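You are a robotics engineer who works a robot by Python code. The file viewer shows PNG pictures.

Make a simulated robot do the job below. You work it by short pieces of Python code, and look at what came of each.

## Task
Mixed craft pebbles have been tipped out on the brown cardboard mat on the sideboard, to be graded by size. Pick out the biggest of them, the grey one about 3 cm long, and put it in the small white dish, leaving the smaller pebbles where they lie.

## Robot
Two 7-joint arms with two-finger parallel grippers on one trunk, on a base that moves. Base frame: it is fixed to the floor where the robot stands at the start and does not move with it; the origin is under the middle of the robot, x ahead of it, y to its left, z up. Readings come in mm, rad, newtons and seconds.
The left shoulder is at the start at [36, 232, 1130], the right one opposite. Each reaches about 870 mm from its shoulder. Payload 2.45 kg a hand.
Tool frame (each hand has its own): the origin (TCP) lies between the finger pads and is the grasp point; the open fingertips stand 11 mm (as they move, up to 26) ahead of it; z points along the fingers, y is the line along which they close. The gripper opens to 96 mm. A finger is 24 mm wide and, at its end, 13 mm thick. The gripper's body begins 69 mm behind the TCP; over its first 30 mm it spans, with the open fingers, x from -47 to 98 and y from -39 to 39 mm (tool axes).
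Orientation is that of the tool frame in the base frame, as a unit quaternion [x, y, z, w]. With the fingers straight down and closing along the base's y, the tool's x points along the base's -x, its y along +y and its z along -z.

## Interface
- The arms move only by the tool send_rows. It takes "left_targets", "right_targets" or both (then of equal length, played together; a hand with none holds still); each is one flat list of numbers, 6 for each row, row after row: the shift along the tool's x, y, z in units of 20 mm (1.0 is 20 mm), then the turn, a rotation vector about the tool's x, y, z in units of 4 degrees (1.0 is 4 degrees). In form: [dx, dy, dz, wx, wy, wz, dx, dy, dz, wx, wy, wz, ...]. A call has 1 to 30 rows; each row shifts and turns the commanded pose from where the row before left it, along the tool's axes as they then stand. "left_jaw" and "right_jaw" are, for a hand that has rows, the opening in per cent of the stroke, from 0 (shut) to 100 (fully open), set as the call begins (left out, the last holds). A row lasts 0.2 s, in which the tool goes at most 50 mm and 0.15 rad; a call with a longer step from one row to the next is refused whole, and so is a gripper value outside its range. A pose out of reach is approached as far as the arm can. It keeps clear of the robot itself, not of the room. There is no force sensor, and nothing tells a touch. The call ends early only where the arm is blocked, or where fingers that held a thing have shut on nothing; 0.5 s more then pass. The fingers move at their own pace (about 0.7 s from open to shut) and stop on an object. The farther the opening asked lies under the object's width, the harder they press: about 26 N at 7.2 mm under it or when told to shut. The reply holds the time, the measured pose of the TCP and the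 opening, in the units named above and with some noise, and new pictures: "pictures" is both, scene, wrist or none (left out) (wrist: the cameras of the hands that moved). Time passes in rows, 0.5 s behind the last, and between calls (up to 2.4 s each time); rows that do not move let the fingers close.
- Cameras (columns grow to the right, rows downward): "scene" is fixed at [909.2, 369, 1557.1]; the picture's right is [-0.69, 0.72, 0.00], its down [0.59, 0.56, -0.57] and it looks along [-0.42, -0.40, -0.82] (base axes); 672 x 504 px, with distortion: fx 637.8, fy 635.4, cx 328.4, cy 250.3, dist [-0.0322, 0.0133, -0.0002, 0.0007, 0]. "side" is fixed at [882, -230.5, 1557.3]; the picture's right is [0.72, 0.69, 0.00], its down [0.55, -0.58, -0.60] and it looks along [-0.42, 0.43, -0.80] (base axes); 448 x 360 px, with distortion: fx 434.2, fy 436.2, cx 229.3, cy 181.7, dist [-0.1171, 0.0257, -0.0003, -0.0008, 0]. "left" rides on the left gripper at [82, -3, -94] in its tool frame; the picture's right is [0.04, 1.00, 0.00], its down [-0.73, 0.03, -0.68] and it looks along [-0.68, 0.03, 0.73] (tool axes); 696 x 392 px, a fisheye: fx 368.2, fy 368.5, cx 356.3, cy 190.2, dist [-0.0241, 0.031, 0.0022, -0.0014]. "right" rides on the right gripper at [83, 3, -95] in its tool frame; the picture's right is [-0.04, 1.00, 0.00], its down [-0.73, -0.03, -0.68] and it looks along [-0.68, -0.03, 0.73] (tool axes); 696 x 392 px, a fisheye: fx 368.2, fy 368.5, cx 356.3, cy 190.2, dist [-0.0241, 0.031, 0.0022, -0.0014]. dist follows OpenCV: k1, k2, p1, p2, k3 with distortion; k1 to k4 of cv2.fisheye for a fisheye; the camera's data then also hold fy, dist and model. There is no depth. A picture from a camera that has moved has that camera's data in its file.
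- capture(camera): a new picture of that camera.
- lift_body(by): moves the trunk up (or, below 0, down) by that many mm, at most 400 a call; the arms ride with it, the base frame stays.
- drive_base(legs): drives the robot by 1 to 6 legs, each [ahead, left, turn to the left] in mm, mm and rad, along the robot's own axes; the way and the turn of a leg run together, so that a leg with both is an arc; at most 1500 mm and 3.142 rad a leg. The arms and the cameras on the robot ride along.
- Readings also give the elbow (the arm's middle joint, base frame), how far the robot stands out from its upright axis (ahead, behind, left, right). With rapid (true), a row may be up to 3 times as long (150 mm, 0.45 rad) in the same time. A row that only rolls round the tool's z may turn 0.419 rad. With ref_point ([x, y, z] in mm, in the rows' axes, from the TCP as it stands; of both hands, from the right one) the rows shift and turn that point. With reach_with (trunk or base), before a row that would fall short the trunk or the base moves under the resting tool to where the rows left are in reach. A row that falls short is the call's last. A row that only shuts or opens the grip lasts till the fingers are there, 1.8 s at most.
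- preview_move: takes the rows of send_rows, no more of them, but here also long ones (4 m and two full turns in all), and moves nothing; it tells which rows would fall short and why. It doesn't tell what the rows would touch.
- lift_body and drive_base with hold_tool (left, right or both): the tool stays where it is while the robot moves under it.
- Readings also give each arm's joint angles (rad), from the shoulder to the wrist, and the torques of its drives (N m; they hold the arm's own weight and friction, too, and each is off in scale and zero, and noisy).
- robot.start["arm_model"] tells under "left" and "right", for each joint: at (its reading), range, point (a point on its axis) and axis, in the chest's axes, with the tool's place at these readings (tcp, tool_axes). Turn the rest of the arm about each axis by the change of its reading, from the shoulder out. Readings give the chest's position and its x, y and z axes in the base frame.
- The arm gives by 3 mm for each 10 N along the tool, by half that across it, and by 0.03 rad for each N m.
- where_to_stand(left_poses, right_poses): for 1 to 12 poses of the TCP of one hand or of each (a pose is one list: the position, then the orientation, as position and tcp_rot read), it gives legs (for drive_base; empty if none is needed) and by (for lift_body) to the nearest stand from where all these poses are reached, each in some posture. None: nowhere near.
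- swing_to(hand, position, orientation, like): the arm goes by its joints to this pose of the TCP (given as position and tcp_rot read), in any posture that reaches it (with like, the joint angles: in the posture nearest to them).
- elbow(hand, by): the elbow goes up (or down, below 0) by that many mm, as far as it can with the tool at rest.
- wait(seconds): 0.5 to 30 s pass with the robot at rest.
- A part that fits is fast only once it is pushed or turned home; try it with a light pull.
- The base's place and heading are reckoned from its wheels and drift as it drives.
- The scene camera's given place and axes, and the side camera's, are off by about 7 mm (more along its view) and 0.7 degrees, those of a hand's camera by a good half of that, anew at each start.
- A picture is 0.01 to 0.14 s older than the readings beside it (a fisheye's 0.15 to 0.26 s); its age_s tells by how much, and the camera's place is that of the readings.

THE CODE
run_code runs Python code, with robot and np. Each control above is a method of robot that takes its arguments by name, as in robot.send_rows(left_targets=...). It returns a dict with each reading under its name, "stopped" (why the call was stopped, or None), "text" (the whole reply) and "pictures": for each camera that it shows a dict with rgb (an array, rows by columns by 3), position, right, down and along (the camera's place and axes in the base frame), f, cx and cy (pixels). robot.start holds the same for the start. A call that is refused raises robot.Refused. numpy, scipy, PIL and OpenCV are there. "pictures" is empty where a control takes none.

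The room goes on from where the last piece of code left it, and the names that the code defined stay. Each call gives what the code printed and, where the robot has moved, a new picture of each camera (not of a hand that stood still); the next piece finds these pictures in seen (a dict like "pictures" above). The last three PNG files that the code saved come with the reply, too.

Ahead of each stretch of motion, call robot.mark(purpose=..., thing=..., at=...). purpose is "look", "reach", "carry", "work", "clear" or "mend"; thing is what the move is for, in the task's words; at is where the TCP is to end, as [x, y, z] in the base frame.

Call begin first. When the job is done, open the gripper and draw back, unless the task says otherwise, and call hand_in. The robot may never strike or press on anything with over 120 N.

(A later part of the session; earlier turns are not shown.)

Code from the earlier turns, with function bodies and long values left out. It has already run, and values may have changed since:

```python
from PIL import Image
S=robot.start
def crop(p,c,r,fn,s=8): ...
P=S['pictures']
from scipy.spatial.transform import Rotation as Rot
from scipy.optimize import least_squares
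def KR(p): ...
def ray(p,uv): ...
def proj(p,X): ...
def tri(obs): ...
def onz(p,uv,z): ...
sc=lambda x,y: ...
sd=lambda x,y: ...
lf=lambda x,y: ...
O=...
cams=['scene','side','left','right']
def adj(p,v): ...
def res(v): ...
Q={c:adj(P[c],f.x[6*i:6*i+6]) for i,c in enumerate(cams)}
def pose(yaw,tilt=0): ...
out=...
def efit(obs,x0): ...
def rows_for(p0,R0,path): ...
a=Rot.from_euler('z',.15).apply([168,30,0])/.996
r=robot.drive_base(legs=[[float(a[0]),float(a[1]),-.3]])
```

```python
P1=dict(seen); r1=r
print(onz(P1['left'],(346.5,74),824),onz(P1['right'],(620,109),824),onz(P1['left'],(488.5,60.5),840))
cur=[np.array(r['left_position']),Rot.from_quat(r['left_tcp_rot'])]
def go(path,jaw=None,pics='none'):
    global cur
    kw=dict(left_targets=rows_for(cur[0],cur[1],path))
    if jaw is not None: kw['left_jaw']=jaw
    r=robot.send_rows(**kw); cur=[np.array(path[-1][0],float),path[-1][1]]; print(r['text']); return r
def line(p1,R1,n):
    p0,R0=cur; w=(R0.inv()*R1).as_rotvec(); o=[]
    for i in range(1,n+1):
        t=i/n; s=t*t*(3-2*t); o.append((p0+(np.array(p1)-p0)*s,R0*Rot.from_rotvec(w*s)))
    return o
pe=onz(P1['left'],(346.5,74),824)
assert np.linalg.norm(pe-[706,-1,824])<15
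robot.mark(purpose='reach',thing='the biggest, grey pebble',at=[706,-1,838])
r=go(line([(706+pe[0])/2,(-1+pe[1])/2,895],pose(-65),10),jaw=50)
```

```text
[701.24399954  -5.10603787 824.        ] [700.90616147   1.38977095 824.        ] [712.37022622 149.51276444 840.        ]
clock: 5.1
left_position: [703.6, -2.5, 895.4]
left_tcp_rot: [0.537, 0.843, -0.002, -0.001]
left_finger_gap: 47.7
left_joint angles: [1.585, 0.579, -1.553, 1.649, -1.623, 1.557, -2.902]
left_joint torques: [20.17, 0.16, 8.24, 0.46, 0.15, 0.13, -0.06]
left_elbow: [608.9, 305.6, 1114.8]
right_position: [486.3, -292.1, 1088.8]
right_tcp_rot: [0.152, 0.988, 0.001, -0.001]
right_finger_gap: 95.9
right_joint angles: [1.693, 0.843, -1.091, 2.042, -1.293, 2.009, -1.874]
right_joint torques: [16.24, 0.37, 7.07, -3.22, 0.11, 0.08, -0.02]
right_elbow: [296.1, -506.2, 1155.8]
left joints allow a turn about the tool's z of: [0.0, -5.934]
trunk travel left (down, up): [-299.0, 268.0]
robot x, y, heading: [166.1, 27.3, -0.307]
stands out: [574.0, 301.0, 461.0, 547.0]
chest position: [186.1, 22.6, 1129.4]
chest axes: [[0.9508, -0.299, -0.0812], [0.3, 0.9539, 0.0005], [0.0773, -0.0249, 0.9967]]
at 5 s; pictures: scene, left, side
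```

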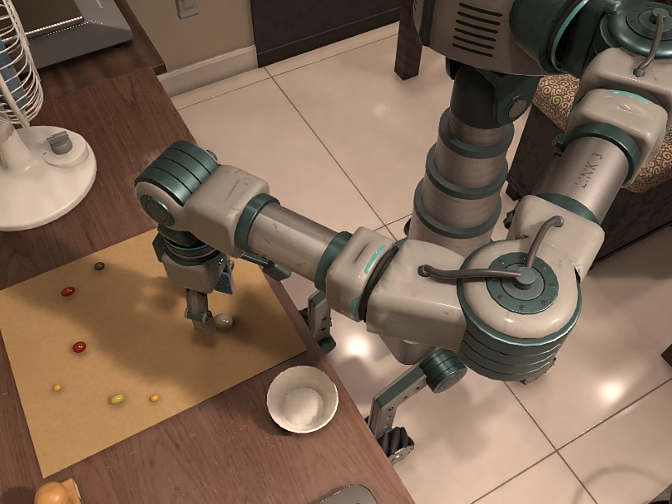

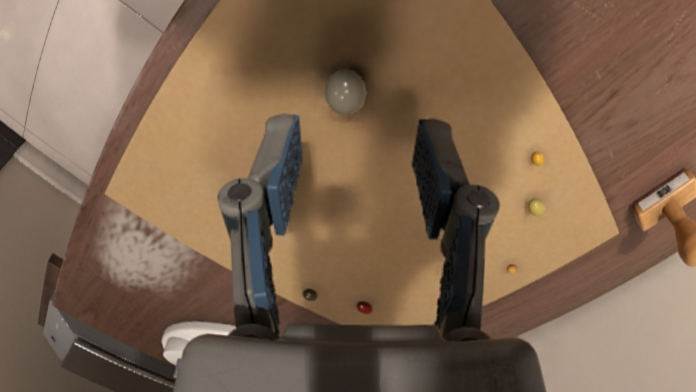

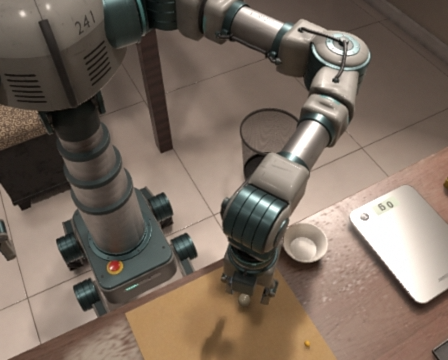

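```python
P2=dict(seen); r2=r
p=robot.capture(camera='left')['pictures']['left']; P2['left']=p
Image.fromarray(p['rgb']).crop((236,40,476,250)).resize((1200,1050),Image.BICUBIC).save('a.png')
Image.fromarray(p['rgb']).resize((1392,784),Image.BICUBIC).save('b.png')
Image.fromarray(P1['left']['rgb']).crop((160,0,540,250)).resize((1520,1000),Image.BICUBIC).save('c.png')
print(onz(p,(346,91),824),tri([(p,(346,91)),(P1['left'],(346.5,74))]))
Rt=Rot.from_quat(r['left_tcp_rot']);pt=np.array(r['left_position'])
for z in (11,18,22,26):
    print(z,((proj(p,pt+Rt.apply([[12,-24,z],[-12,-24,z],[12,24,z],[-12,24,z]]))-[236,40]+.5)*5).round().tolist())
```

```text
[700.75532519  -9.77803065 824.        ] (array([697.8,  -4.2, 834.2]), [1.0, 1.0])
11 [[269.0, 429.0], [291.0, 693.0], [961.0, 453.0], [912.0, 711.0]]
18 [[283.0, 377.0], [302.0, 635.0], [946.0, 400.0], [901.0, 654.0]]
22 [[291.0, 349.0], [309.0, 604.0], [938.0, 372.0], [895.0, 623.0]]
26 [[298.0, 323.0], [314.0, 575.0], [930.0, 345.0], [889.0, 593.0]]
at 5 s; pictures: a.png, b.png, c.png
```

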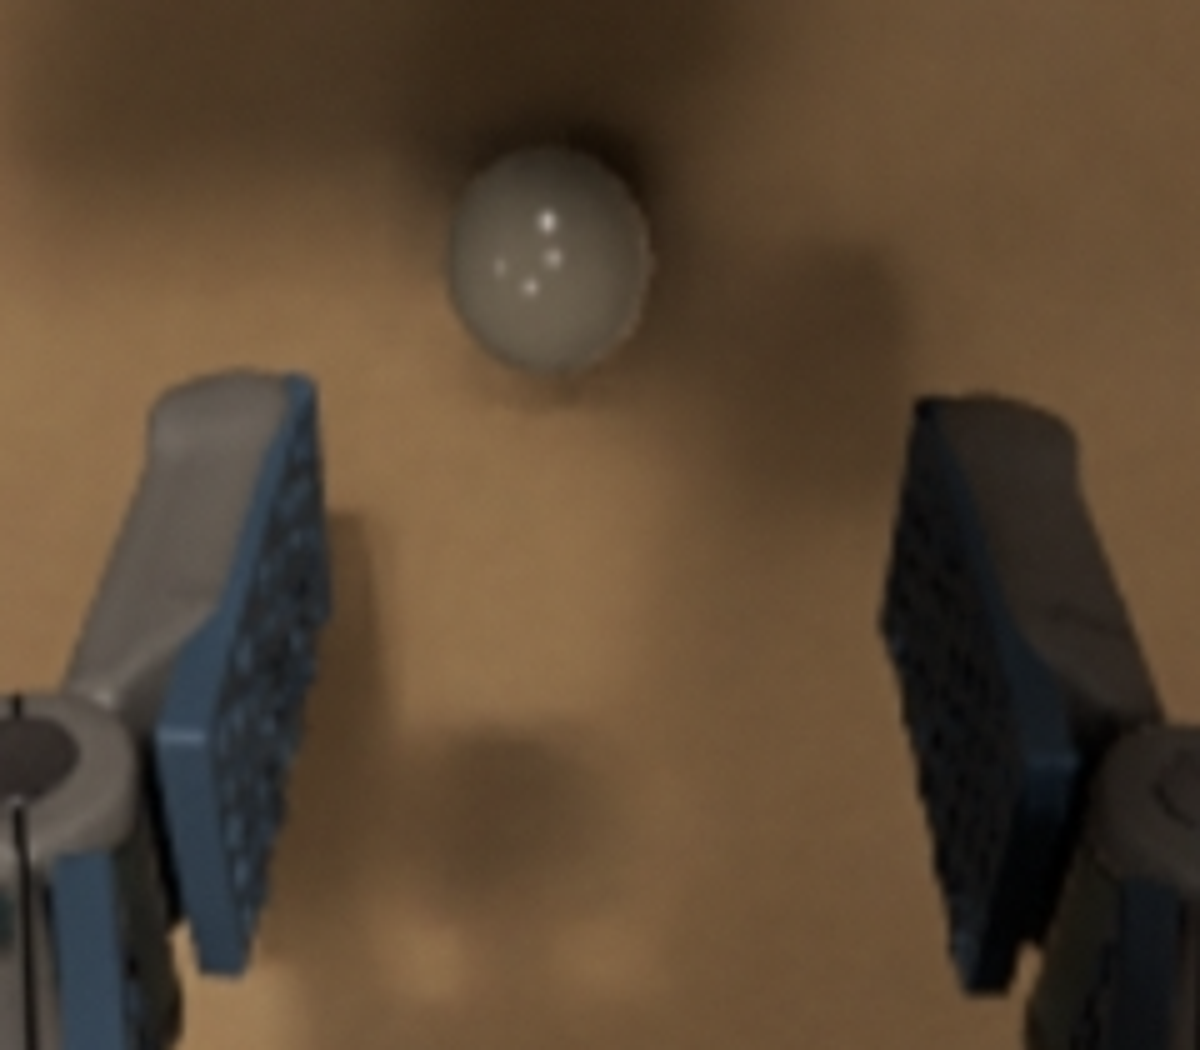

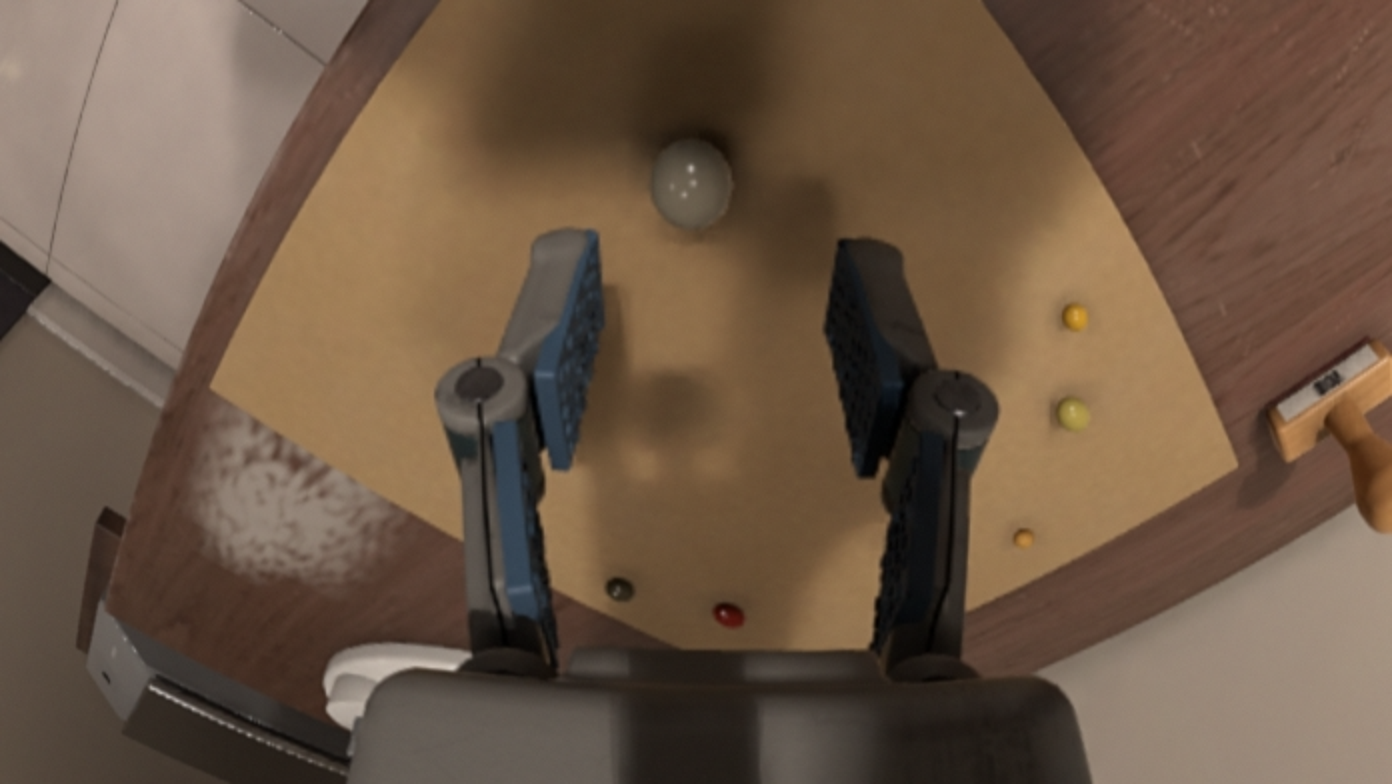

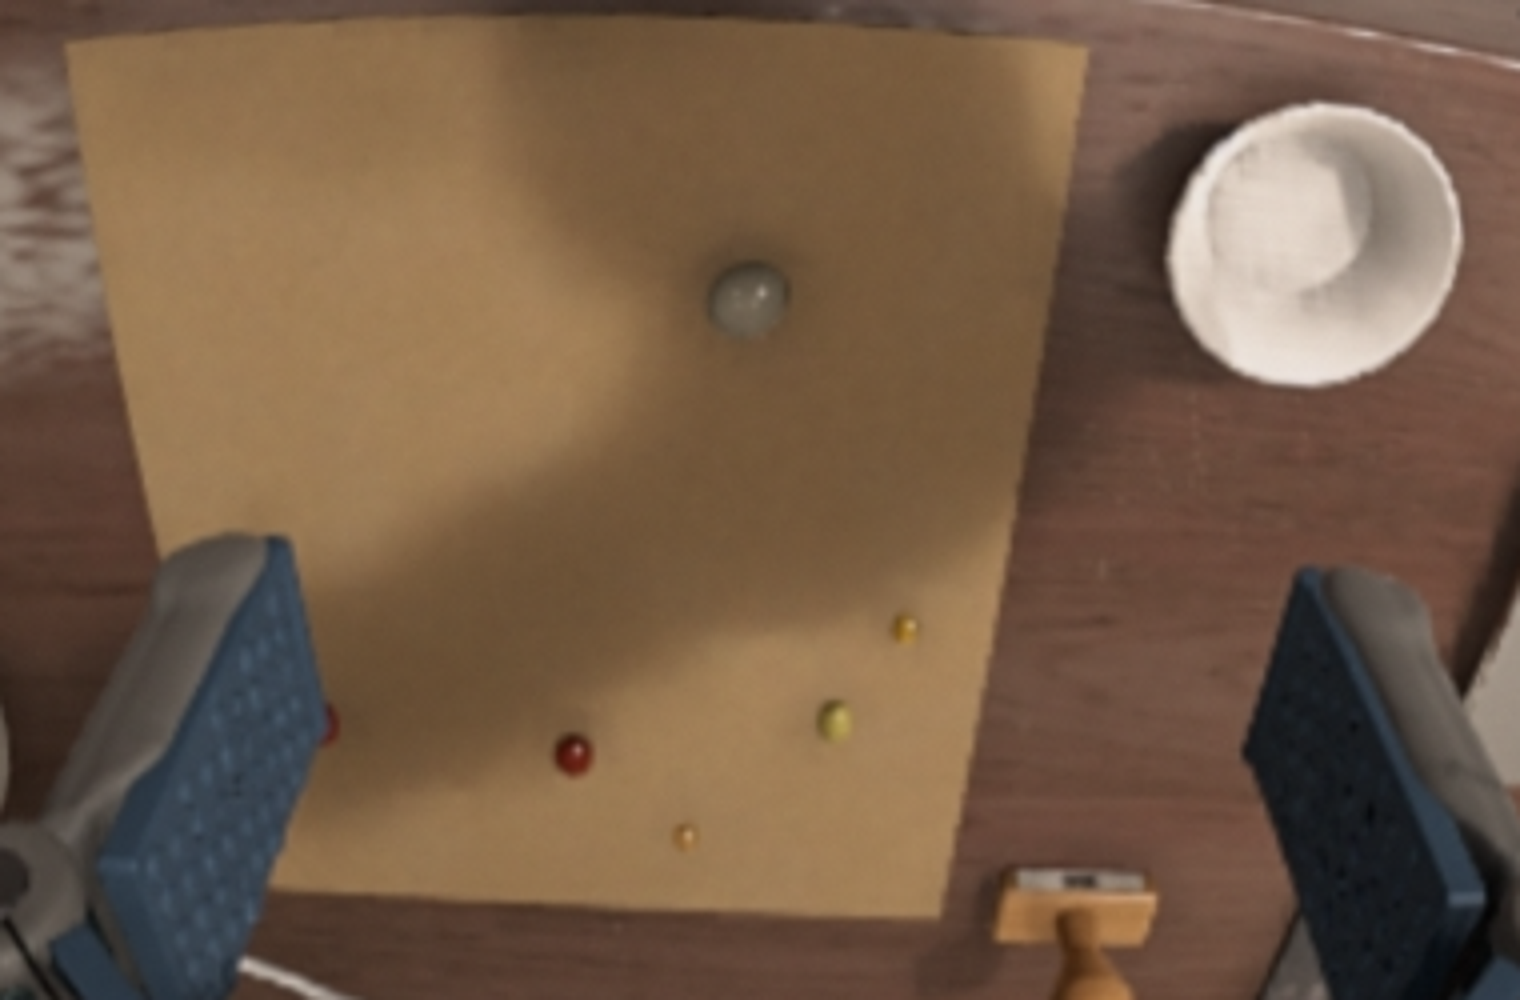

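```python
c1=lambda x,y:(160+x/4-.5,y/4-.5); c2=lambda x,y:(x/2-.5,y/2-.5); a2=lambda x,y:(236+x/5-.5,40+y/5-.5)
for k,u in dict(peb=(749,299),corner=(1089,47),corner2=(66,43),corner3=(940,917),yel=(904,628),olive=(834,720),red=(574,754),yel2=(685,836),dish=(1315,244)).items(): O[k]['l1']=c1(*u)
for k,u in dict(corner2=(210,386),corner3=(1238,466),yel=(1075,317),olive=(1073,413),yel2=(1023,538),dark=(620,589),red2=(729,614)).items(): O[k]['l2']=c2(*u)
O['peb']['l2']=a2(550,260)
for k,u in dict(peb=(620,109),corner=(680,61),corner2=(497,32),yel=(617,174.5),olive=(598.5,194.5)).items(): O[k]['r1']=u
V={c:P[c] for c in cams}; V.update(l1=P1['left'],l2=P2['left'],r1=P1['right'])
mount=dict(scene=0,side=1,left=2,l1=2,l2=2,right=3,r1=3)
def adjl(p,v):
    R=KR(p)[1].T; return adj(p,np.r_[R@v[:3],R@v[3:]])
def BA(V,O,extra=None):
    hv=[c for c in V if mount[c]>=2]; names=list(O); n0=27+6*len(hv)
    def cams_(v):
        Q={}
        for c in V:
            q=adjl(V[c],v[6*mount[c]:6*mount[c]+6])
            if c in hv: i=27+6*hv.index(c); q=adj(q,v[i:i+6])
            if c in cams:  # start-frame views -> frame as reckoned now
                d=Rot.from_euler('z',v[26]).apply(q['position']-[166,27,0])+[166,27,0]-q['position']
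                q=adj(q,np.r_[d+[v[24],v[25],0],0,0,v[26]])
            Q[c]=q
        return Q
    def res(v):
        r=[];X=v[n0:].reshape(-1,3);Q=cams_(v)
        for i in range(4):
            s=1 if i<2 else .55
            r+=list(v[6*i:6*i+3]/(np.array([4,4,6])*s))+list(v[6*i+3:6*i+6]/(np.radians(.45)*s))
        r+=list(v[24:27]/[4,4,.008])+list((v[27:n0].reshape(-1,6)/[.4,.4,.4,.002,.002,.002]).ravel())
        for c in V:
            ks=[i for i,k in enumerate(names) if c in O[k]]
            e=proj(Q[c],X[ks])-np.array([O[names[i]][c] for i in ks])
            r+=list((e/np.array([[1.5 if names[i]=='dish' else .5] for i in ks])).ravel())
        z=[X[names.index(k)][2] for k in('corner','corner2','corner3','peb')]
        r+=[(z[0]-z[1])/.5,(z[0]-z[2])/.5,(z[3]-z[0]-9.3)/1]
        if extra: r+=extra(v)
        return np.array(r)
    X0=np.array([tri([(V[c],uv) for c,uv in O[k].items() if c in V])[0] for k in names])
    f=least_squares(res,np.r_[np.zeros(n0),X0.ravel()],x_scale='jac')
    sd_=np.sqrt(np.diag(np.linalg.inv(f.jac.T@f.jac)))[n0:].reshape(-1,3)
    print(f.cost,f.x[12:18].round(4),f.x[24:27].round(4))
    for k,x,s in zip(names,f.x[n0:].reshape(-1,3),sd_): print(k,x.round(1),s.round(1))
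    return cams_(f.x),f.x,dict(zip(names,f.x[n0:].reshape(-1,3)))
def tip(v,uv,y):
    o,d=ray(adjl(P2['left'],v[12:18]),uv); o=Rt.inv().apply(o-pt); d=Rt.inv().apply(d); return o+d*(y-o[1])/d[1]
pairs=[((316,378),(917,399)),((331,608),(879,627)),((207,736),(1030,760)),((243,975),(966,995))]
Q2,v,X=BA(V,O)
for a,b in pairs: print(tip(v,a2(*a),-23.9).round(1),tip(v,a2(*b),23.9).round(1))
def ex(v): return [e for a,b in pairs for e in (tip(v,a2(*a),-23.9)-tip(v,a2(*b),23.9))[[0,2]]/2]
Q2,v,X=BA(V,O,ex)
for a,b in pairs: print(tip(v,a2(*a),-23.9).round(1),tip(v,a2(*b),23.9).round(1))
out['l2']=[a2(*u) for u in [(449,255),(475,180),(550,144),(622,182),(651,260),(625,340),(555,375),(480,342)]]
e,c=efit([(Q2[c],u) for c,u in out.items()],list(X['peb'])+[13,10,9,2.0]); print(e.round(1),np.degrees(e[6]),c)
```

```text
22.072757994961286 [-1.5833e+00 -2.4280e-01 -6.6157e+00 -2.0000e-04 -1.4000e-03 -5.0000e-04] [-4.4421 -0.3347 -0.0093]
peb [696.9  -6.3 829.2] [1.2 1.2 2.3]
corner [649.2  99.6 820.3] [1.3 1.3 2.3]
dish [708.7 148.3 844.1] [1.8 1.8 3. ]
yel [824.5   9.8 823.3] [1.5 1.3 2.3]
olive [855.9 -21.5 824.7] [1.6 1.4 2.3]
corner2 [ 562.8 -164.3  820.4] [1.2 1.2 2.3]
corner3 [970.4  -7.5 820.4] [2.  1.6 2.3]
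red [ 846.8 -113.4  825. ] [1.6 1.4 2.4]
red2 [ 808.8 -195.4  824.5] [1.5 1.5 2.4]
dark [ 755.3 -198.7  824.1] [1.4 1.5 2.4]
yel2 [897.6 -88.6 823.2] [1.8 1.5 2.4]
[ 15.3 -23.9  15.3] [ 5.6 23.9 31.4]
[ -6.5 -23.9  15.6] [-19.2  23.9  31.5]
[ 20.3 -23.9 -29.3] [  9.8  23.9 -17.7]
[  0.9 -23.9 -29.3] [-12.8  23.9 -17.8]
23.609153976510555 [ 2.1200e-01 -4.0290e-01 -6.2606e+00 -8.0000e-04 -3.0000e-03 -1.2000e-03] [-4.1376 -0.3686 -0.0094]
peb [698.2  -5.8 828.4] [0.8 1.  2.2]
corner [650.3 100.3 819.6] [1.  1.1 2.2]
dish [709.9 149.1 843.3] [1.5 1.5 3. ]
yel [826.   10.2 822.6] [1.1 1.2 2.3]
olive [857.5 -21.1 824. ] [1.2 1.2 2.3]
corner2 [ 563.7 -164.1  819.7] [1.  1.1 2.2]
corner3 [972.2  -7.2 819.6] [1.5 1.5 2.3]
red [ 848.4 -113.2  824.4] [1.2 1.4 2.4]
red2 [ 810.3 -195.4  823.8] [1.2 1.5 2.4]
dark [ 756.7 -198.6  823.5] [1.1 1.4 2.3]
yel2 [899.3 -88.4 822.5] [1.3 1.4 2.3]
[  9.3 -23.9  25.3] [ 9.6 23.9 24.8]
[-14.2 -23.9  25.6] [-13.9  23.9  24.9]
[ 14.5 -23.9 -22.7] [ 13.8  23.9 -21.9]
[ -6.6 -23.9 -22.8] [ -7.6  23.9 -22. ]
[698.1  -5.8 828.6  11.9   9.9   9.1   2. ] 115.1677100065263 1.844722552608124
at 5 s; pictures: none, as the robot has not moved
```

```python
robot.mark(purpose='reach',thing='the biggest, grey pebble',at=[698.2,-5.8,848.5])
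R=pose(-65)
r=go([([702.4,-3.8,891],R),([700,-5,880],R),([698.5,-5.7,867],R),([698.2,-5.8,857],R),([698.2,-5.8,851],R),([698.2,-5.8,848.5],R)])
r3=r
p=robot.capture(camera='left')['pictures']['left']; V['l3']=p; mount['l3']=2
Image.fromarray(p['rgb']).crop((236,40,476,250)).resize((1200,1050),Image.BICUBIC).save('a.png')
Image.fromarray(p['rgb']).resize((1392,784),Image.BICUBIC).save('b.png')
```

```text
clock: 6.7
left_position: [698.9, -5.0, 850.7]
left_tcp_rot: [0.537, 0.843, -0.001, -0.002]
left_finger_gap: 47.7
left_joint angles: [1.515, 0.567, -1.59, 1.644, -1.689, 1.489, -2.889]
left_joint torques: [19.65, 0.17, 7.99, 1.26, 0.02, -0.02, -0.02]
left_elbow: [605.9, 303.4, 1089.8]
right_position: [486.3, -292.1, 1088.8]
right_tcp_rot: [0.152, 0.988, 0.001, -0.001]
right_finger_gap: 95.9
right_joint angles: [1.693, 0.843, -1.091, 2.042, -1.293, 2.009, -1.874]
right_joint torques: [15.94, 0.51, 7.49, -2.71, 0.18, 0.03, -0.05]
right_elbow: [296.1, -506.2, 1155.8]
left joints allow a turn about the tool's z of: [0.0, -5.934]
trunk travel left (down, up): [-299.0, 268.0]
robot x, y, heading: [166.1, 27.3, -0.307]
stands out: [569.0, 301.0, 457.0, 547.0]
chest position: [186.1, 22.5, 1129.4]
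chest axes: [[0.9508, -0.2989, -0.0813], [0.3, 0.9539, 0.0006], [0.0773, -0.0249, 0.9967]]
at 7 s; pictures: scene, left, side, a.png, b.png
```

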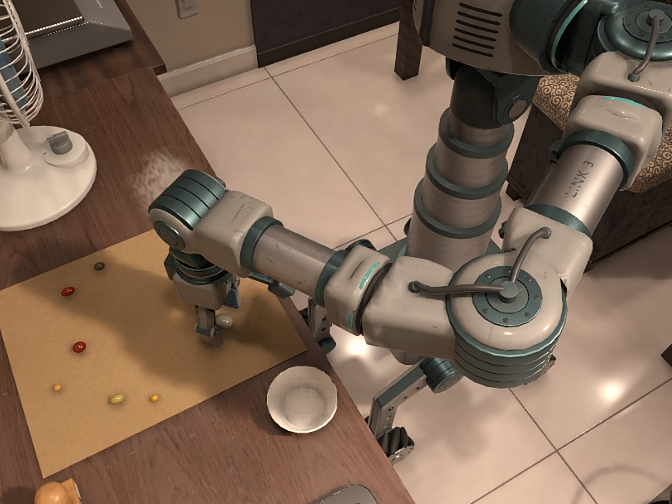

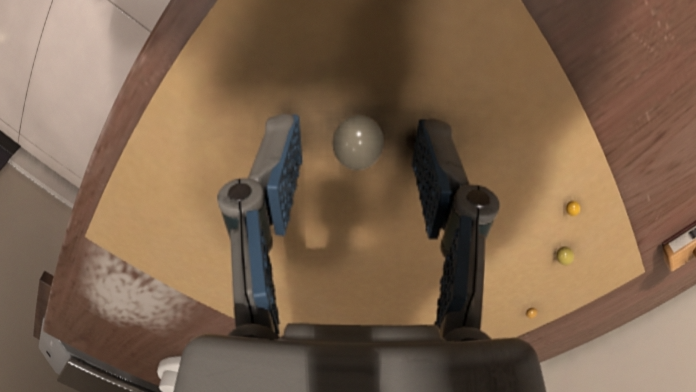

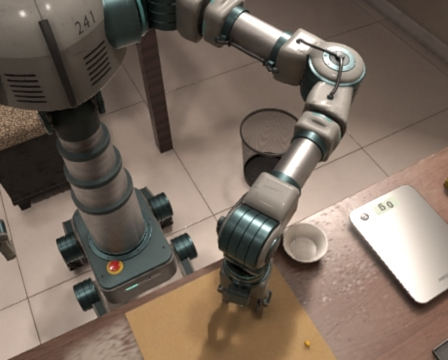

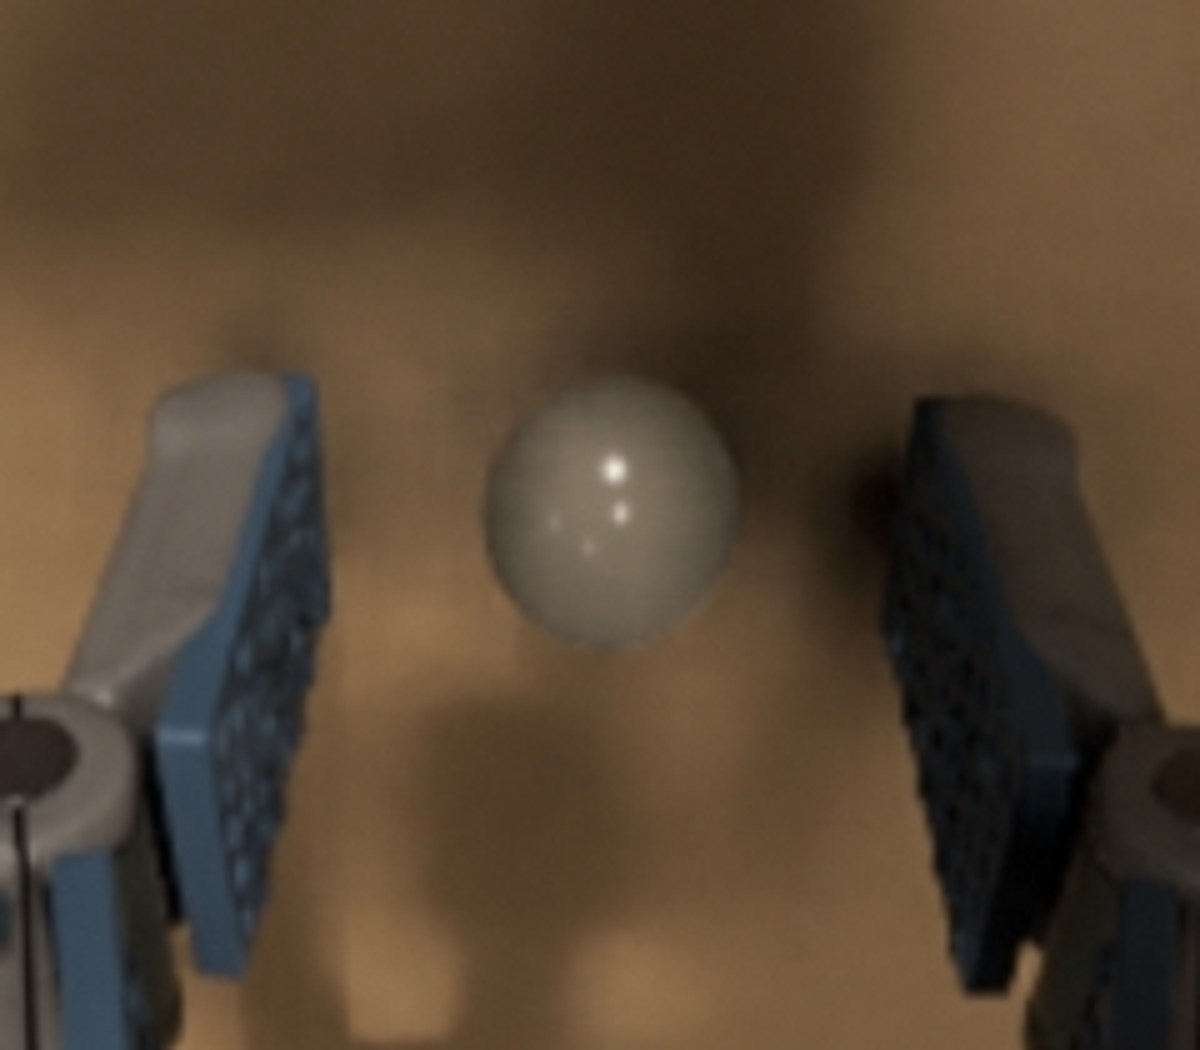

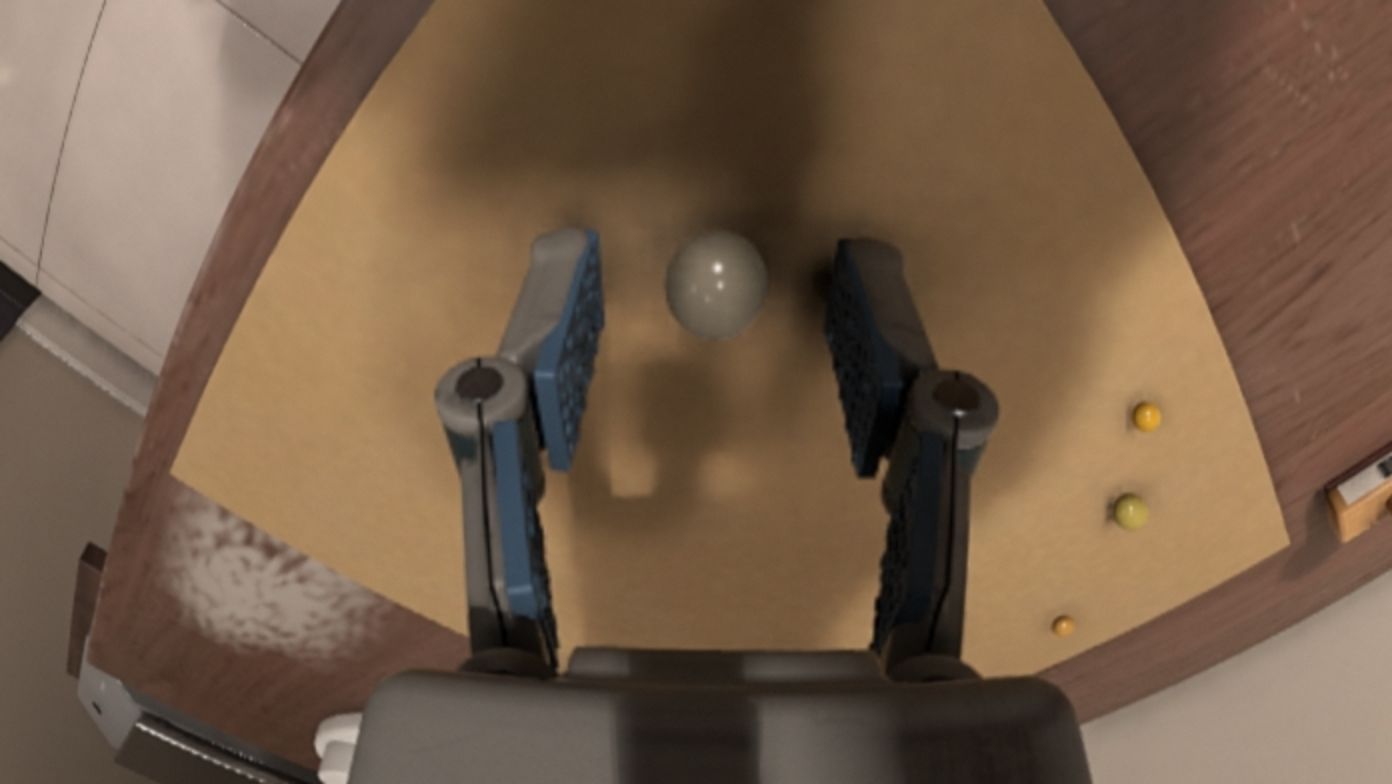

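```python
for k,u in dict(corner2=(170,473),corner3=(1290,545),yel=(1147,417),olive=(1131,511),yel2=(1063,626)).items(): O[k]['l3']=c2(*u)
O['peb']['l3']=a2(612,512)
Q3,v,X=BA(V,O,ex)
for a,b in pairs: print(tip(v,a2(*a),-23.9).round(1),tip(v,a2(*b),23.9).round(1))
print(V['l3']['position']-V['l2']['position'], np.array(r3['left_position'])-r2['left_position'])
out['l3']=[a2(*u) for u in [(485,515),(520,420),(620,373),(705,412),(739,500),(700,605),(607,651),(520,610)]]
e,c=efit([(Q3[c],u) for c,u in out.items()],list(X['peb'])+[13,10,9,2.0]); print(e.round(1),np.degrees(e[6]),c)
```

```text
24.963845215565684 [ 2.2430e-01 -6.2560e-01 -6.4496e+00 -8.0000e-04 -3.0000e-03 -1.3000e-03] [-4.4728 -0.1632 -0.0095]
peb [698.3  -5.9 827.5] [0.7 1.  2.1]
corner [650.4 100.4 818.7] [0.9 1.  2.1]
dish [710.1 149.4 842.5] [1.5 1.5 2.9]
yel [826.4  10.1 821.8] [0.9 1.2 2.2]
olive [858.  -21.3 823.1] [1.  1.2 2.2]
corner2 [ 563.6 -164.5  818.9] [0.8 1.1 2.1]
corner3 [973.   -7.4 818.8] [1.3 1.4 2.2]
red [ 848.8 -113.5  823.6] [1.1 1.3 2.3]
red2 [ 810.6 -195.9  823.1] [1.  1.4 2.3]
dark [ 756.9 -199.2  822.7] [0.9 1.4 2.2]
yel2 [899.9 -88.7 821.7] [1.1 1.3 2.2]
[  9.5 -23.9  25.3] [ 9.9 23.9 24.8]
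[-14.  -23.9  25.6] [-13.6  23.9  24.9]
[ 14.7 -23.9 -22.7] [ 14.1  23.9 -21.9]
[ -6.3 -23.9 -22.7] [ -7.3  23.9 -22. ]
[ -5.3  -3.2 -46.4] [ -4.7  -2.5 -44.7]
[698.3  -5.9 827.8  12.   10.    9.1   2. ] 113.8859099655017 1.9908050522974552
at 7 s; pictures: none, as the robot has not moved
```

```python
robot.mark(purpose='reach',thing='the biggest, grey pebble',at=[698.2,-5.8,847.2])
r=go([([698.2,-5.8,847.2],R)]*3,jaw=13)
```

```text
clock: 7.4
left_position: [698.1, -6.0, 849.5]
left_tcp_rot: [0.537, 0.843, -0.002, 0.001]
left_finger_gap: 20.8
left_joint angles: [1.513, 0.571, -1.588, 1.649, -1.695, 1.482, -2.887]
left_joint torques: [19.28, -0.45, 7.88, 0.8, 0.1, 0.05, -0.11]
left_elbow: [609.4, 303.3, 1089.6]
right_position: [486.3, -292.1, 1088.8]
right_tcp_rot: [0.152, 0.988, 0.001, -0.001]
right_finger_gap: 95.9
right_joint angles: [1.693, 0.843, -1.091, 2.042, -1.293, 2.009, -1.874]
right_joint torques: [15.9, 0.19, 7.24, -2.72, 0.16, -0.02, 0.02]
right_elbow: [296.1, -506.2, 1155.8]
left joints allow a turn about the tool's z of: [0.0, -5.934]
trunk travel left (down, up): [-299.0, 268.0]
robot x, y, heading: [166.1, 27.3, -0.307]
stands out: [568.0, 301.0, 458.0, 547.0]
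chest position: [186.0, 22.5, 1129.4]
chest axes: [[0.9508, -0.2989, -0.0812], [0.3, 0.9539, 0.0006], [0.0773, -0.0249, 0.9967]]
at 7 s; pictures: scene, left, side
```

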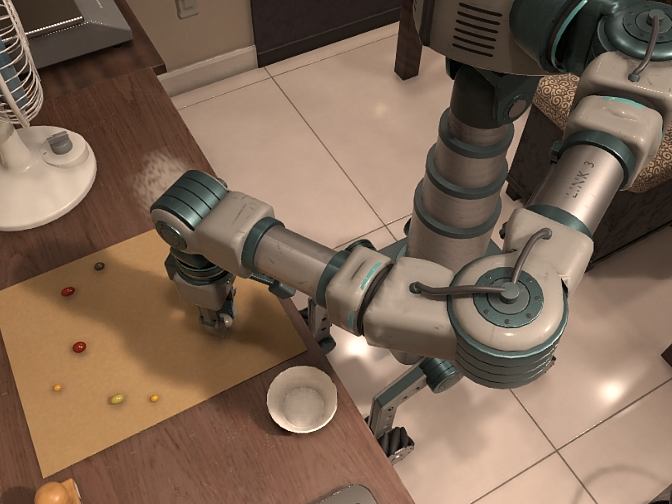

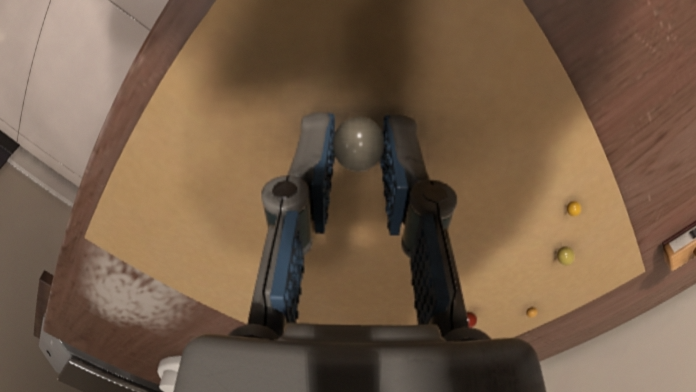

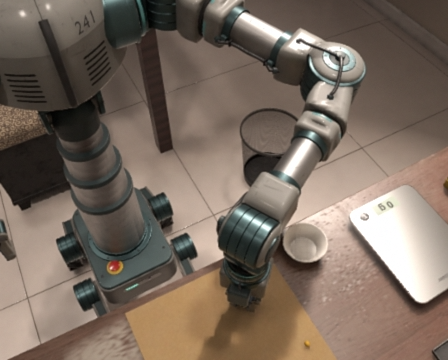

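```python
robot.mark(purpose='carry',thing='the grey pebble to the small white dish',at=[710,149.4,852])
B=np.array([[698.2,-5.8,847.2],[698.2,-5.8,935],[710,149.4,935],[710,149.4,888]])
path=[];n=11
for i in range(1,n+1):
    t=i/n; s=t*t*(3-2*t); w=np.array([(1-s)**3,3*s*(1-s)**2,3*s*s*(1-s),s**3]); path.append((w@B,pose(-65+20*(w[2]+w[3]))))
pv=robot.preview_move(left_targets=rows_for(cur[0],cur[1],path))['text']; print(pv)
if 'every row' in pv:
    r=go(path); r4=r
    p=robot.capture(camera='left')['pictures']['left']; V4=p
    Image.fromarray(p['rgb']).crop((236,0,476,210)).resize((1200,1050),Image.BICUBIC).save('a.png')
```

```text
every row is in reach
clock: 10.5
left_position: [709.3, 150.4, 888.8]
left_tcp_rot: [0.386, 0.923, 0.002, -0.001]
left_finger_gap: 20.8
left_joint angles: [1.564, 0.983, -1.552, 1.857, -1.635, 1.536, -2.752]
left_joint torques: [16.89, 0.14, 8.05, 0.54, 0.06, 0.12, -0.04]
left_elbow: [557.8, 431.5, 1112.0]
right_position: [487.8, -290.4, 1089.2]
right_tcp_rot: [0.152, 0.988, 0.0, -0.001]
right_finger_gap: 95.9
right_joint angles: [1.693, 0.843, -1.091, 2.04, -1.295, 2.009, -1.876]
right_joint torques: [16.22, 0.2, 7.18, -2.86, 0.15, -0.01, -0.01]
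right_elbow: [296.3, -504.5, 1153.4]
left joints allow a turn about the tool's z of: [0.175, -5.76]
trunk travel left (down, up): [-299.0, 268.0]
robot x, y, heading: [166.1, 27.3, -0.307]
stands out: [535.0, 301.0, 570.0, 546.0]
chest position: [186.3, 23.6, 1131.2]
chest axes: [[0.9508, -0.299, -0.0811], [0.2999, 0.954, -0.0004], [0.0774, -0.0239, 0.9967]]
at 11 s; pictures: scene, left, side, a.png
```

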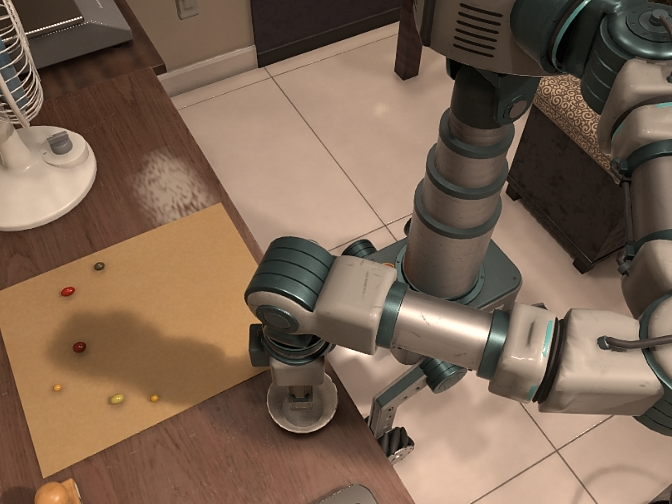

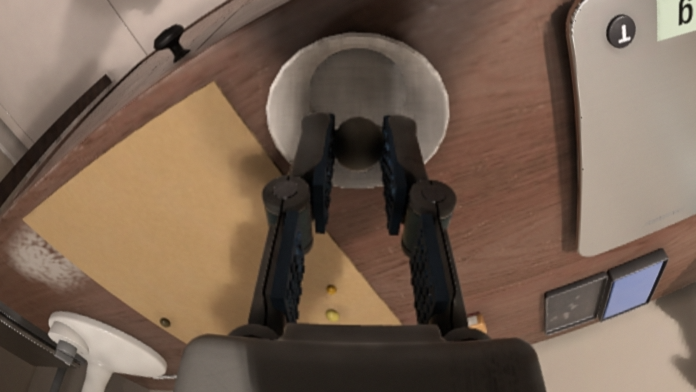

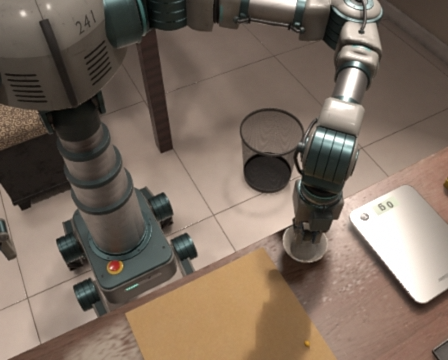

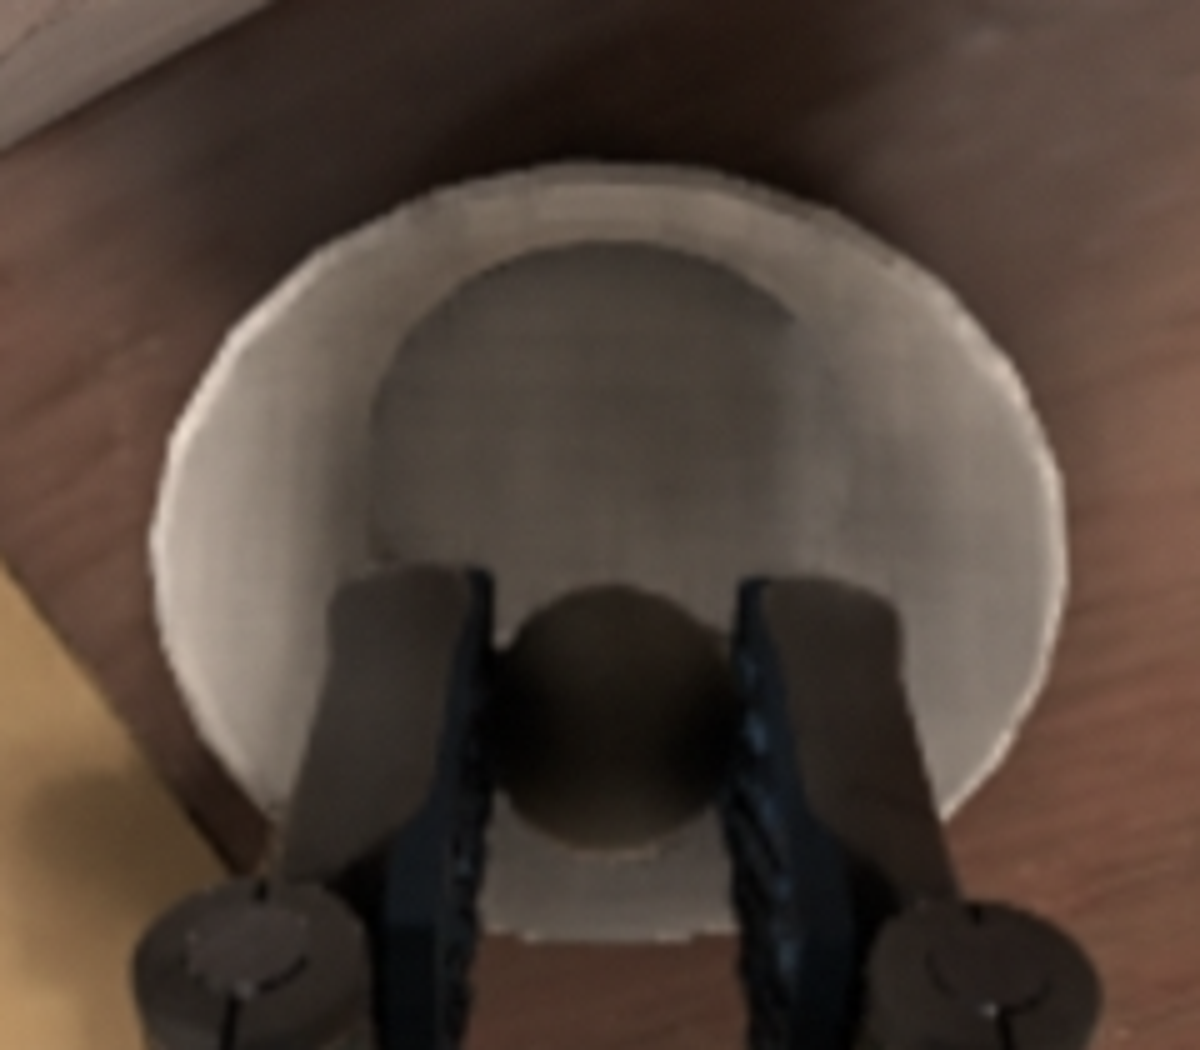

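```python
a4=lambda x,y:(236+x/5-.5,y/5-.5)
q4=adjl(V4,v[12:18])
def cfit(obs,x0):
    f=least_squares(lambda w:[np.linalg.norm(onz(p,u,w[2])[:2]-w[:2])-w[3] for p,us in obs for u in us],x0); return f.x.round(1),f.fun.round(1)
print('rim',cfit([(q4,[a4(*u) for u in [(150,545),(230,330),(610,160),(950,290),(1068,560),(1000,760),(610,940),(210,745)]]),
 (Q3['scene'],[sc(462,690),sc(890,690),sc(678,484),sc(678,889)]),(Q3['side'],[sd(504,255),sd(864,270),sd(670,104),sd(690,420)]),(Q3['left'],[lf(563,540),lf(926,538),lf(750,410),lf(745,666)])],[710,149,843,42]))
print('floor',cfit([(q4,[a4(*u) for u in [(368,450),(410,330),(500,265),(610,240),(720,263),(795,320),(850,470),(385,550)]]),
 (Q3['scene'],[sc(558,730),sc(590,650),sc(680,612),sc(805,735),sc(680,848)]),(Q3['side'],[sd(562,290),sd(660,215),sd(735,245),sd(772,315)]),(Q3['left'],[lf(750,542),lf(820,518),lf(843,475),lf(637,480)])],[710,149,823,26]))
print(onz(q4,(214,82),818.8),X['corner'])
```

```text
rim (array([710.6, 149.1, 845.8,  42. ]), array([ 0.1, -0.3, -0.9, -0.7, -0.1,  0.5,  0.5,  0.4, -0.7,  0.7,  0.1,
        0.1, -0.6,  0.5, -0.5, -0.3, -0. ,  0.3,  1.2, -0.3]))
floor (array([710.2, 149.1, 820.9,  24.8]), array([-0.4, -0.2, -0.5, -0.3, -0.1, -0.3,  0. ,  0.6, -0.7, -0.3, -0. ,
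        1. ,  0.5,  0. ,  0.4,  0.3,  0.8, -0.7, -0.2, -0.7,  0.9]))
[652.6847273   99.55798803 818.8       ] [650.37477175 100.41132143 818.70764184]
at 11 s; pictures: none, as the robot has not moved
```

```python
R=cur[1]
robot.mark(purpose='carry',thing='the grey pebble to the small white dish',at=[710.3,149.1,851.3])
r=go(line([710.3,149.1,851.3],R,6))
if r['stopped'] is None and r['left_position'][2]<855:
    robot.mark(purpose='clear',thing='the grey pebble in the small white dish',at=[710.3,149.1,851.3])
    r=go([(cur[0],R)],jaw=29)
```

```text
clock: 12.0
left_position: [709.6, 149.4, 851.8]
left_tcp_rot: [0.386, 0.923, 0.002, -0.001]
left_finger_gap: 20.8
left_joint angles: [1.501, 0.972, -1.574, 1.84, -1.689, 1.471, -2.754]
left_joint torques: [16.68, 0.88, 7.93, 1.27, 0.03, 0.02, -0.02]
left_elbow: [557.4, 428.1, 1098.5]
right_position: [487.8, -290.4, 1089.2]
right_tcp_rot: [0.152, 0.988, 0.0, -0.001]
right_finger_gap: 95.9
right_joint angles: [1.693, 0.843, -1.091, 2.04, -1.295, 2.009, -1.876]
right_joint torques: [15.91, 0.32, 7.44, -2.65, 0.17, 0.0, -0.05]
right_elbow: [296.3, -504.5, 1153.4]
left joints allow a turn about the tool's z of: [0.175, -5.76]
trunk travel left (down, up): [-299.0, 268.0]
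robot x, y, heading: [166.1, 27.3, -0.307]
stands out: [535.0, 301.0, 568.0, 546.0]
chest position: [186.3, 23.6, 1131.1]
chest axes: [[0.9508, -0.299, -0.0811], [0.3, 0.9539, -0.0004], [0.0775, -0.0239, 0.9967]]
clock: 12.6
left_position: [710.2, 148.6, 855.0]
left_tcp_rot: [0.381, 0.924, 0.001, 0.001]
left_finger_gap: 27.6
left_joint angles: [1.501, 0.969, -1.574, 1.838, -1.688, 1.473, -2.745]
left_joint torques: [16.92, 1.01, 8.0, 1.16, 0.07, -0.01, -0.06]
left_elbow: [556.8, 424.0, 1098.8]
right_position: [487.7, -290.4, 1089.2]
right_tcp_rot: [0.152, 0.988, 0.0, -0.001]
right_finger_gap: 95.9
right_joint angles: [1.693, 0.843, -1.091, 2.04, -1.295, 2.009, -1.876]
right_joint torques: [15.84, 0.14, 7.17, -2.96, 0.21, -0.01, 0.0]
right_elbow: [296.3, -504.5, 1153.4]
left joints allow a turn about the tool's z of: [0.175, -5.76]
trunk travel left (down, up): [-299.0, 268.0]
robot x, y, heading: [166.1, 27.3, -0.307]
stands out: [536.0, 301.0, 567.0, 546.0]
chest position: [186.2, 23.6, 1131.2]
chest axes: [[0.9508, -0.299, -0.081], [0.3, 0.954, -0.0004], [0.0774, -0.0239, 0.9967]]
at 13 s; pictures: scene, left, side
```

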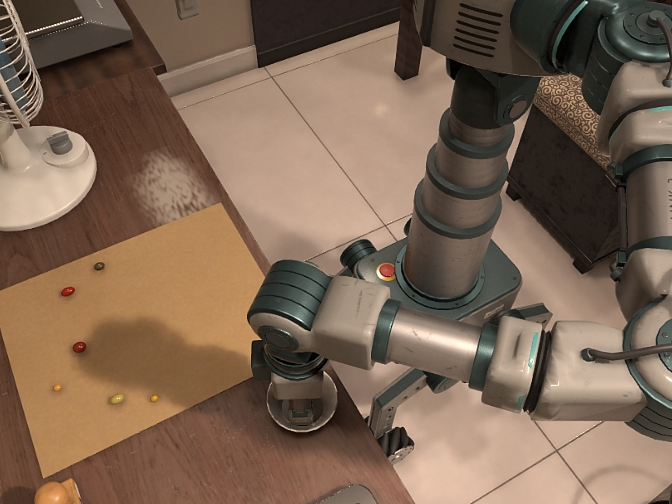

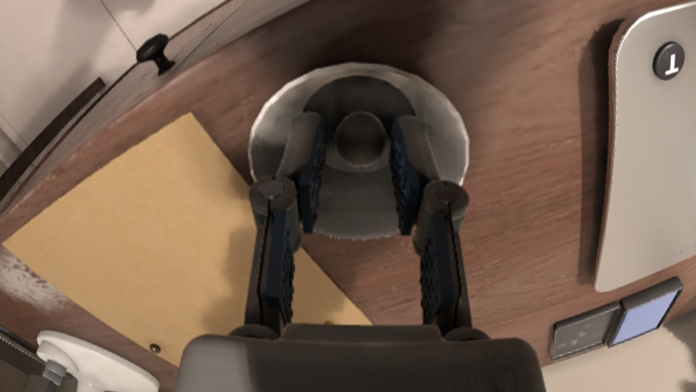

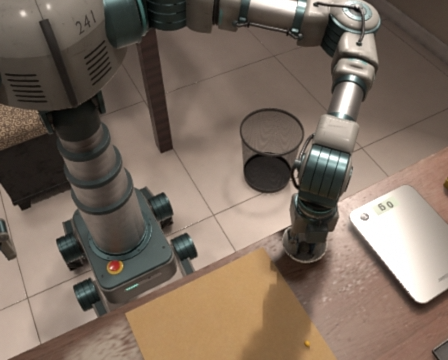

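```python
robot.mark(purpose='clear',thing='the grey pebble in the small white dish',at=[655,150,985])
r=go([([710.3,149.1,z],R) for z in (857,868,886,905)],pics='wrist')
Image.fromarray(r['pictures']['left']['rgb']).save('a.png')
```

```text
clock: 13.8
left_position: [709.6, 148.8, 906.0]
left_tcp_rot: [0.381, 0.924, 0.001, 0.001]
left_finger_gap: 28.2
left_joint angles: [1.604, 0.983, -1.555, 1.861, -1.604, 1.559, -2.74]
left_joint torques: [16.88, 0.62, 8.29, 0.69, 0.13, 0.15, -0.03]
left_elbow: [556.4, 431.6, 1122.5]
right_position: [487.6, -290.5, 1089.1]
right_tcp_rot: [0.152, 0.988, 0.0, -0.001]
right_finger_gap: 95.9
right_joint angles: [1.691, 0.843, -1.091, 2.04, -1.295, 2.007, -1.876]
right_joint torques: [15.87, 0.36, 7.11, -2.67, 0.17, 0.04, -0.01]
right_elbow: [294.8, -504.7, 1155.2]
left joints allow a turn about the tool's z of: [0.175, -5.76]
trunk travel left (down, up): [-299.0, 268.0]
robot x, y, heading: [166.1, 27.3, -0.307]
stands out: [534.0, 301.0, 570.0, 546.0]
chest position: [186.1, 23.5, 1131.4]
chest axes: [[0.9508, -0.299, -0.0808], [0.3, 0.9539, -0.0003], [0.0771, -0.024, 0.9967]]
Traceback (most recent call last):
  File "code17", line 3, in <module>
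    Image.fromarray(r['pictures']['left']['rgb']).save('a.png')
                    ~~~~~~~~~~~~~^^^^^^^^
KeyError: 'left'
at 14 s; pictures: scene, left, side
```

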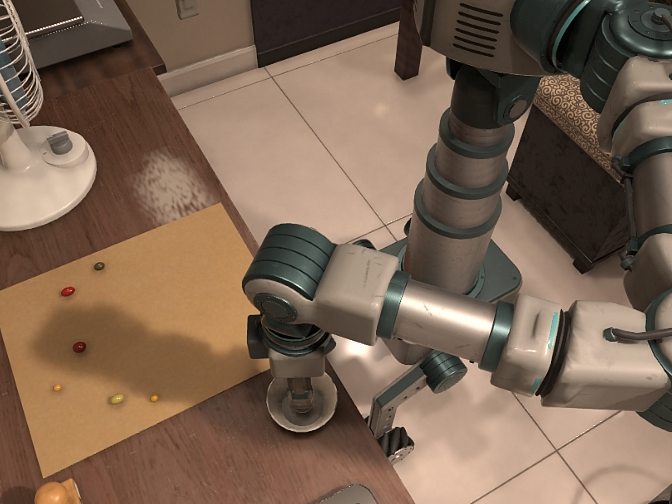

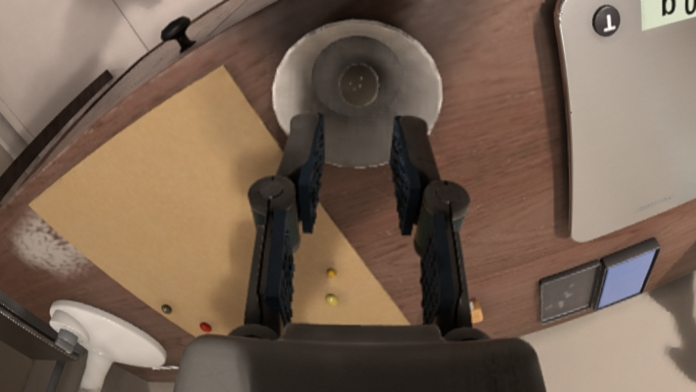

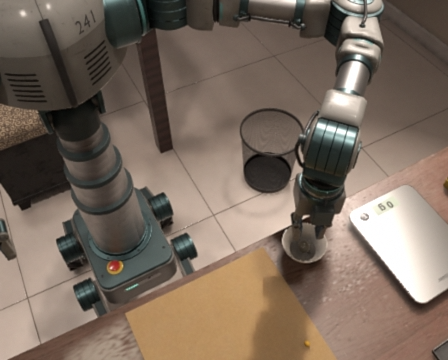

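```python
robot.mark(purpose='clear',thing='the grey pebble in the small white dish',at=[640,130,1000])
path=line([640,130,1000],R,6)
pv=robot.preview_move(left_targets=rows_for(cur[0],cur[1],path))['text']; print(pv)
if 'every row' in pv: r=go(path,jaw=100)
im=robot.capture(camera='scene')['pictures']['scene']['rgb']
Image.fromarray(np.hstack([P['scene']['rgb'][190:490,0:360],im[190:490,0:360]])).resize((1440,600),Image.BICUBIC).save('a.png')
```

```text
every row is in reach
clock: 15.4
left_position: [639.0, 129.1, 1001.5]
left_tcp_rot: [0.381, 0.924, 0.001, 0.001]
left_finger_gap: 95.9
left_joint angles: [1.745, 0.988, -1.436, 2.077, -1.421, 1.733, -2.517]
left_joint torques: [15.27, -1.36, 7.63, -0.67, 0.15, 0.15, -0.06]
left_elbow: [554.2, 433.6, 1157.8]
right_position: [487.7, -290.7, 1089.1]
right_tcp_rot: [0.152, 0.988, 0.0, -0.001]
right_finger_gap: 95.9
right_joint angles: [1.691, 0.843, -1.091, 2.04, -1.295, 2.009, -1.876]
right_joint torques: [15.52, -0.34, 7.34, -2.67, 0.16, 0.02, -0.03]
right_elbow: [294.2, -505.2, 1154.1]
left joints allow a turn about the tool's z of: [0.349, -5.585]
trunk travel left (down, up): [-299.0, 268.0]
robot x, y, heading: [166.1, 27.3, -0.307]
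stands out: [471.0, 301.0, 572.0, 546.0]
chest position: [186.0, 23.4, 1131.4]
chest axes: [[0.9508, -0.299, -0.0807], [0.2999, 0.954, -0.0001], [0.0771, -0.0241, 0.9967]]
at 15 s; pictures: scene, left, side, a.png
```

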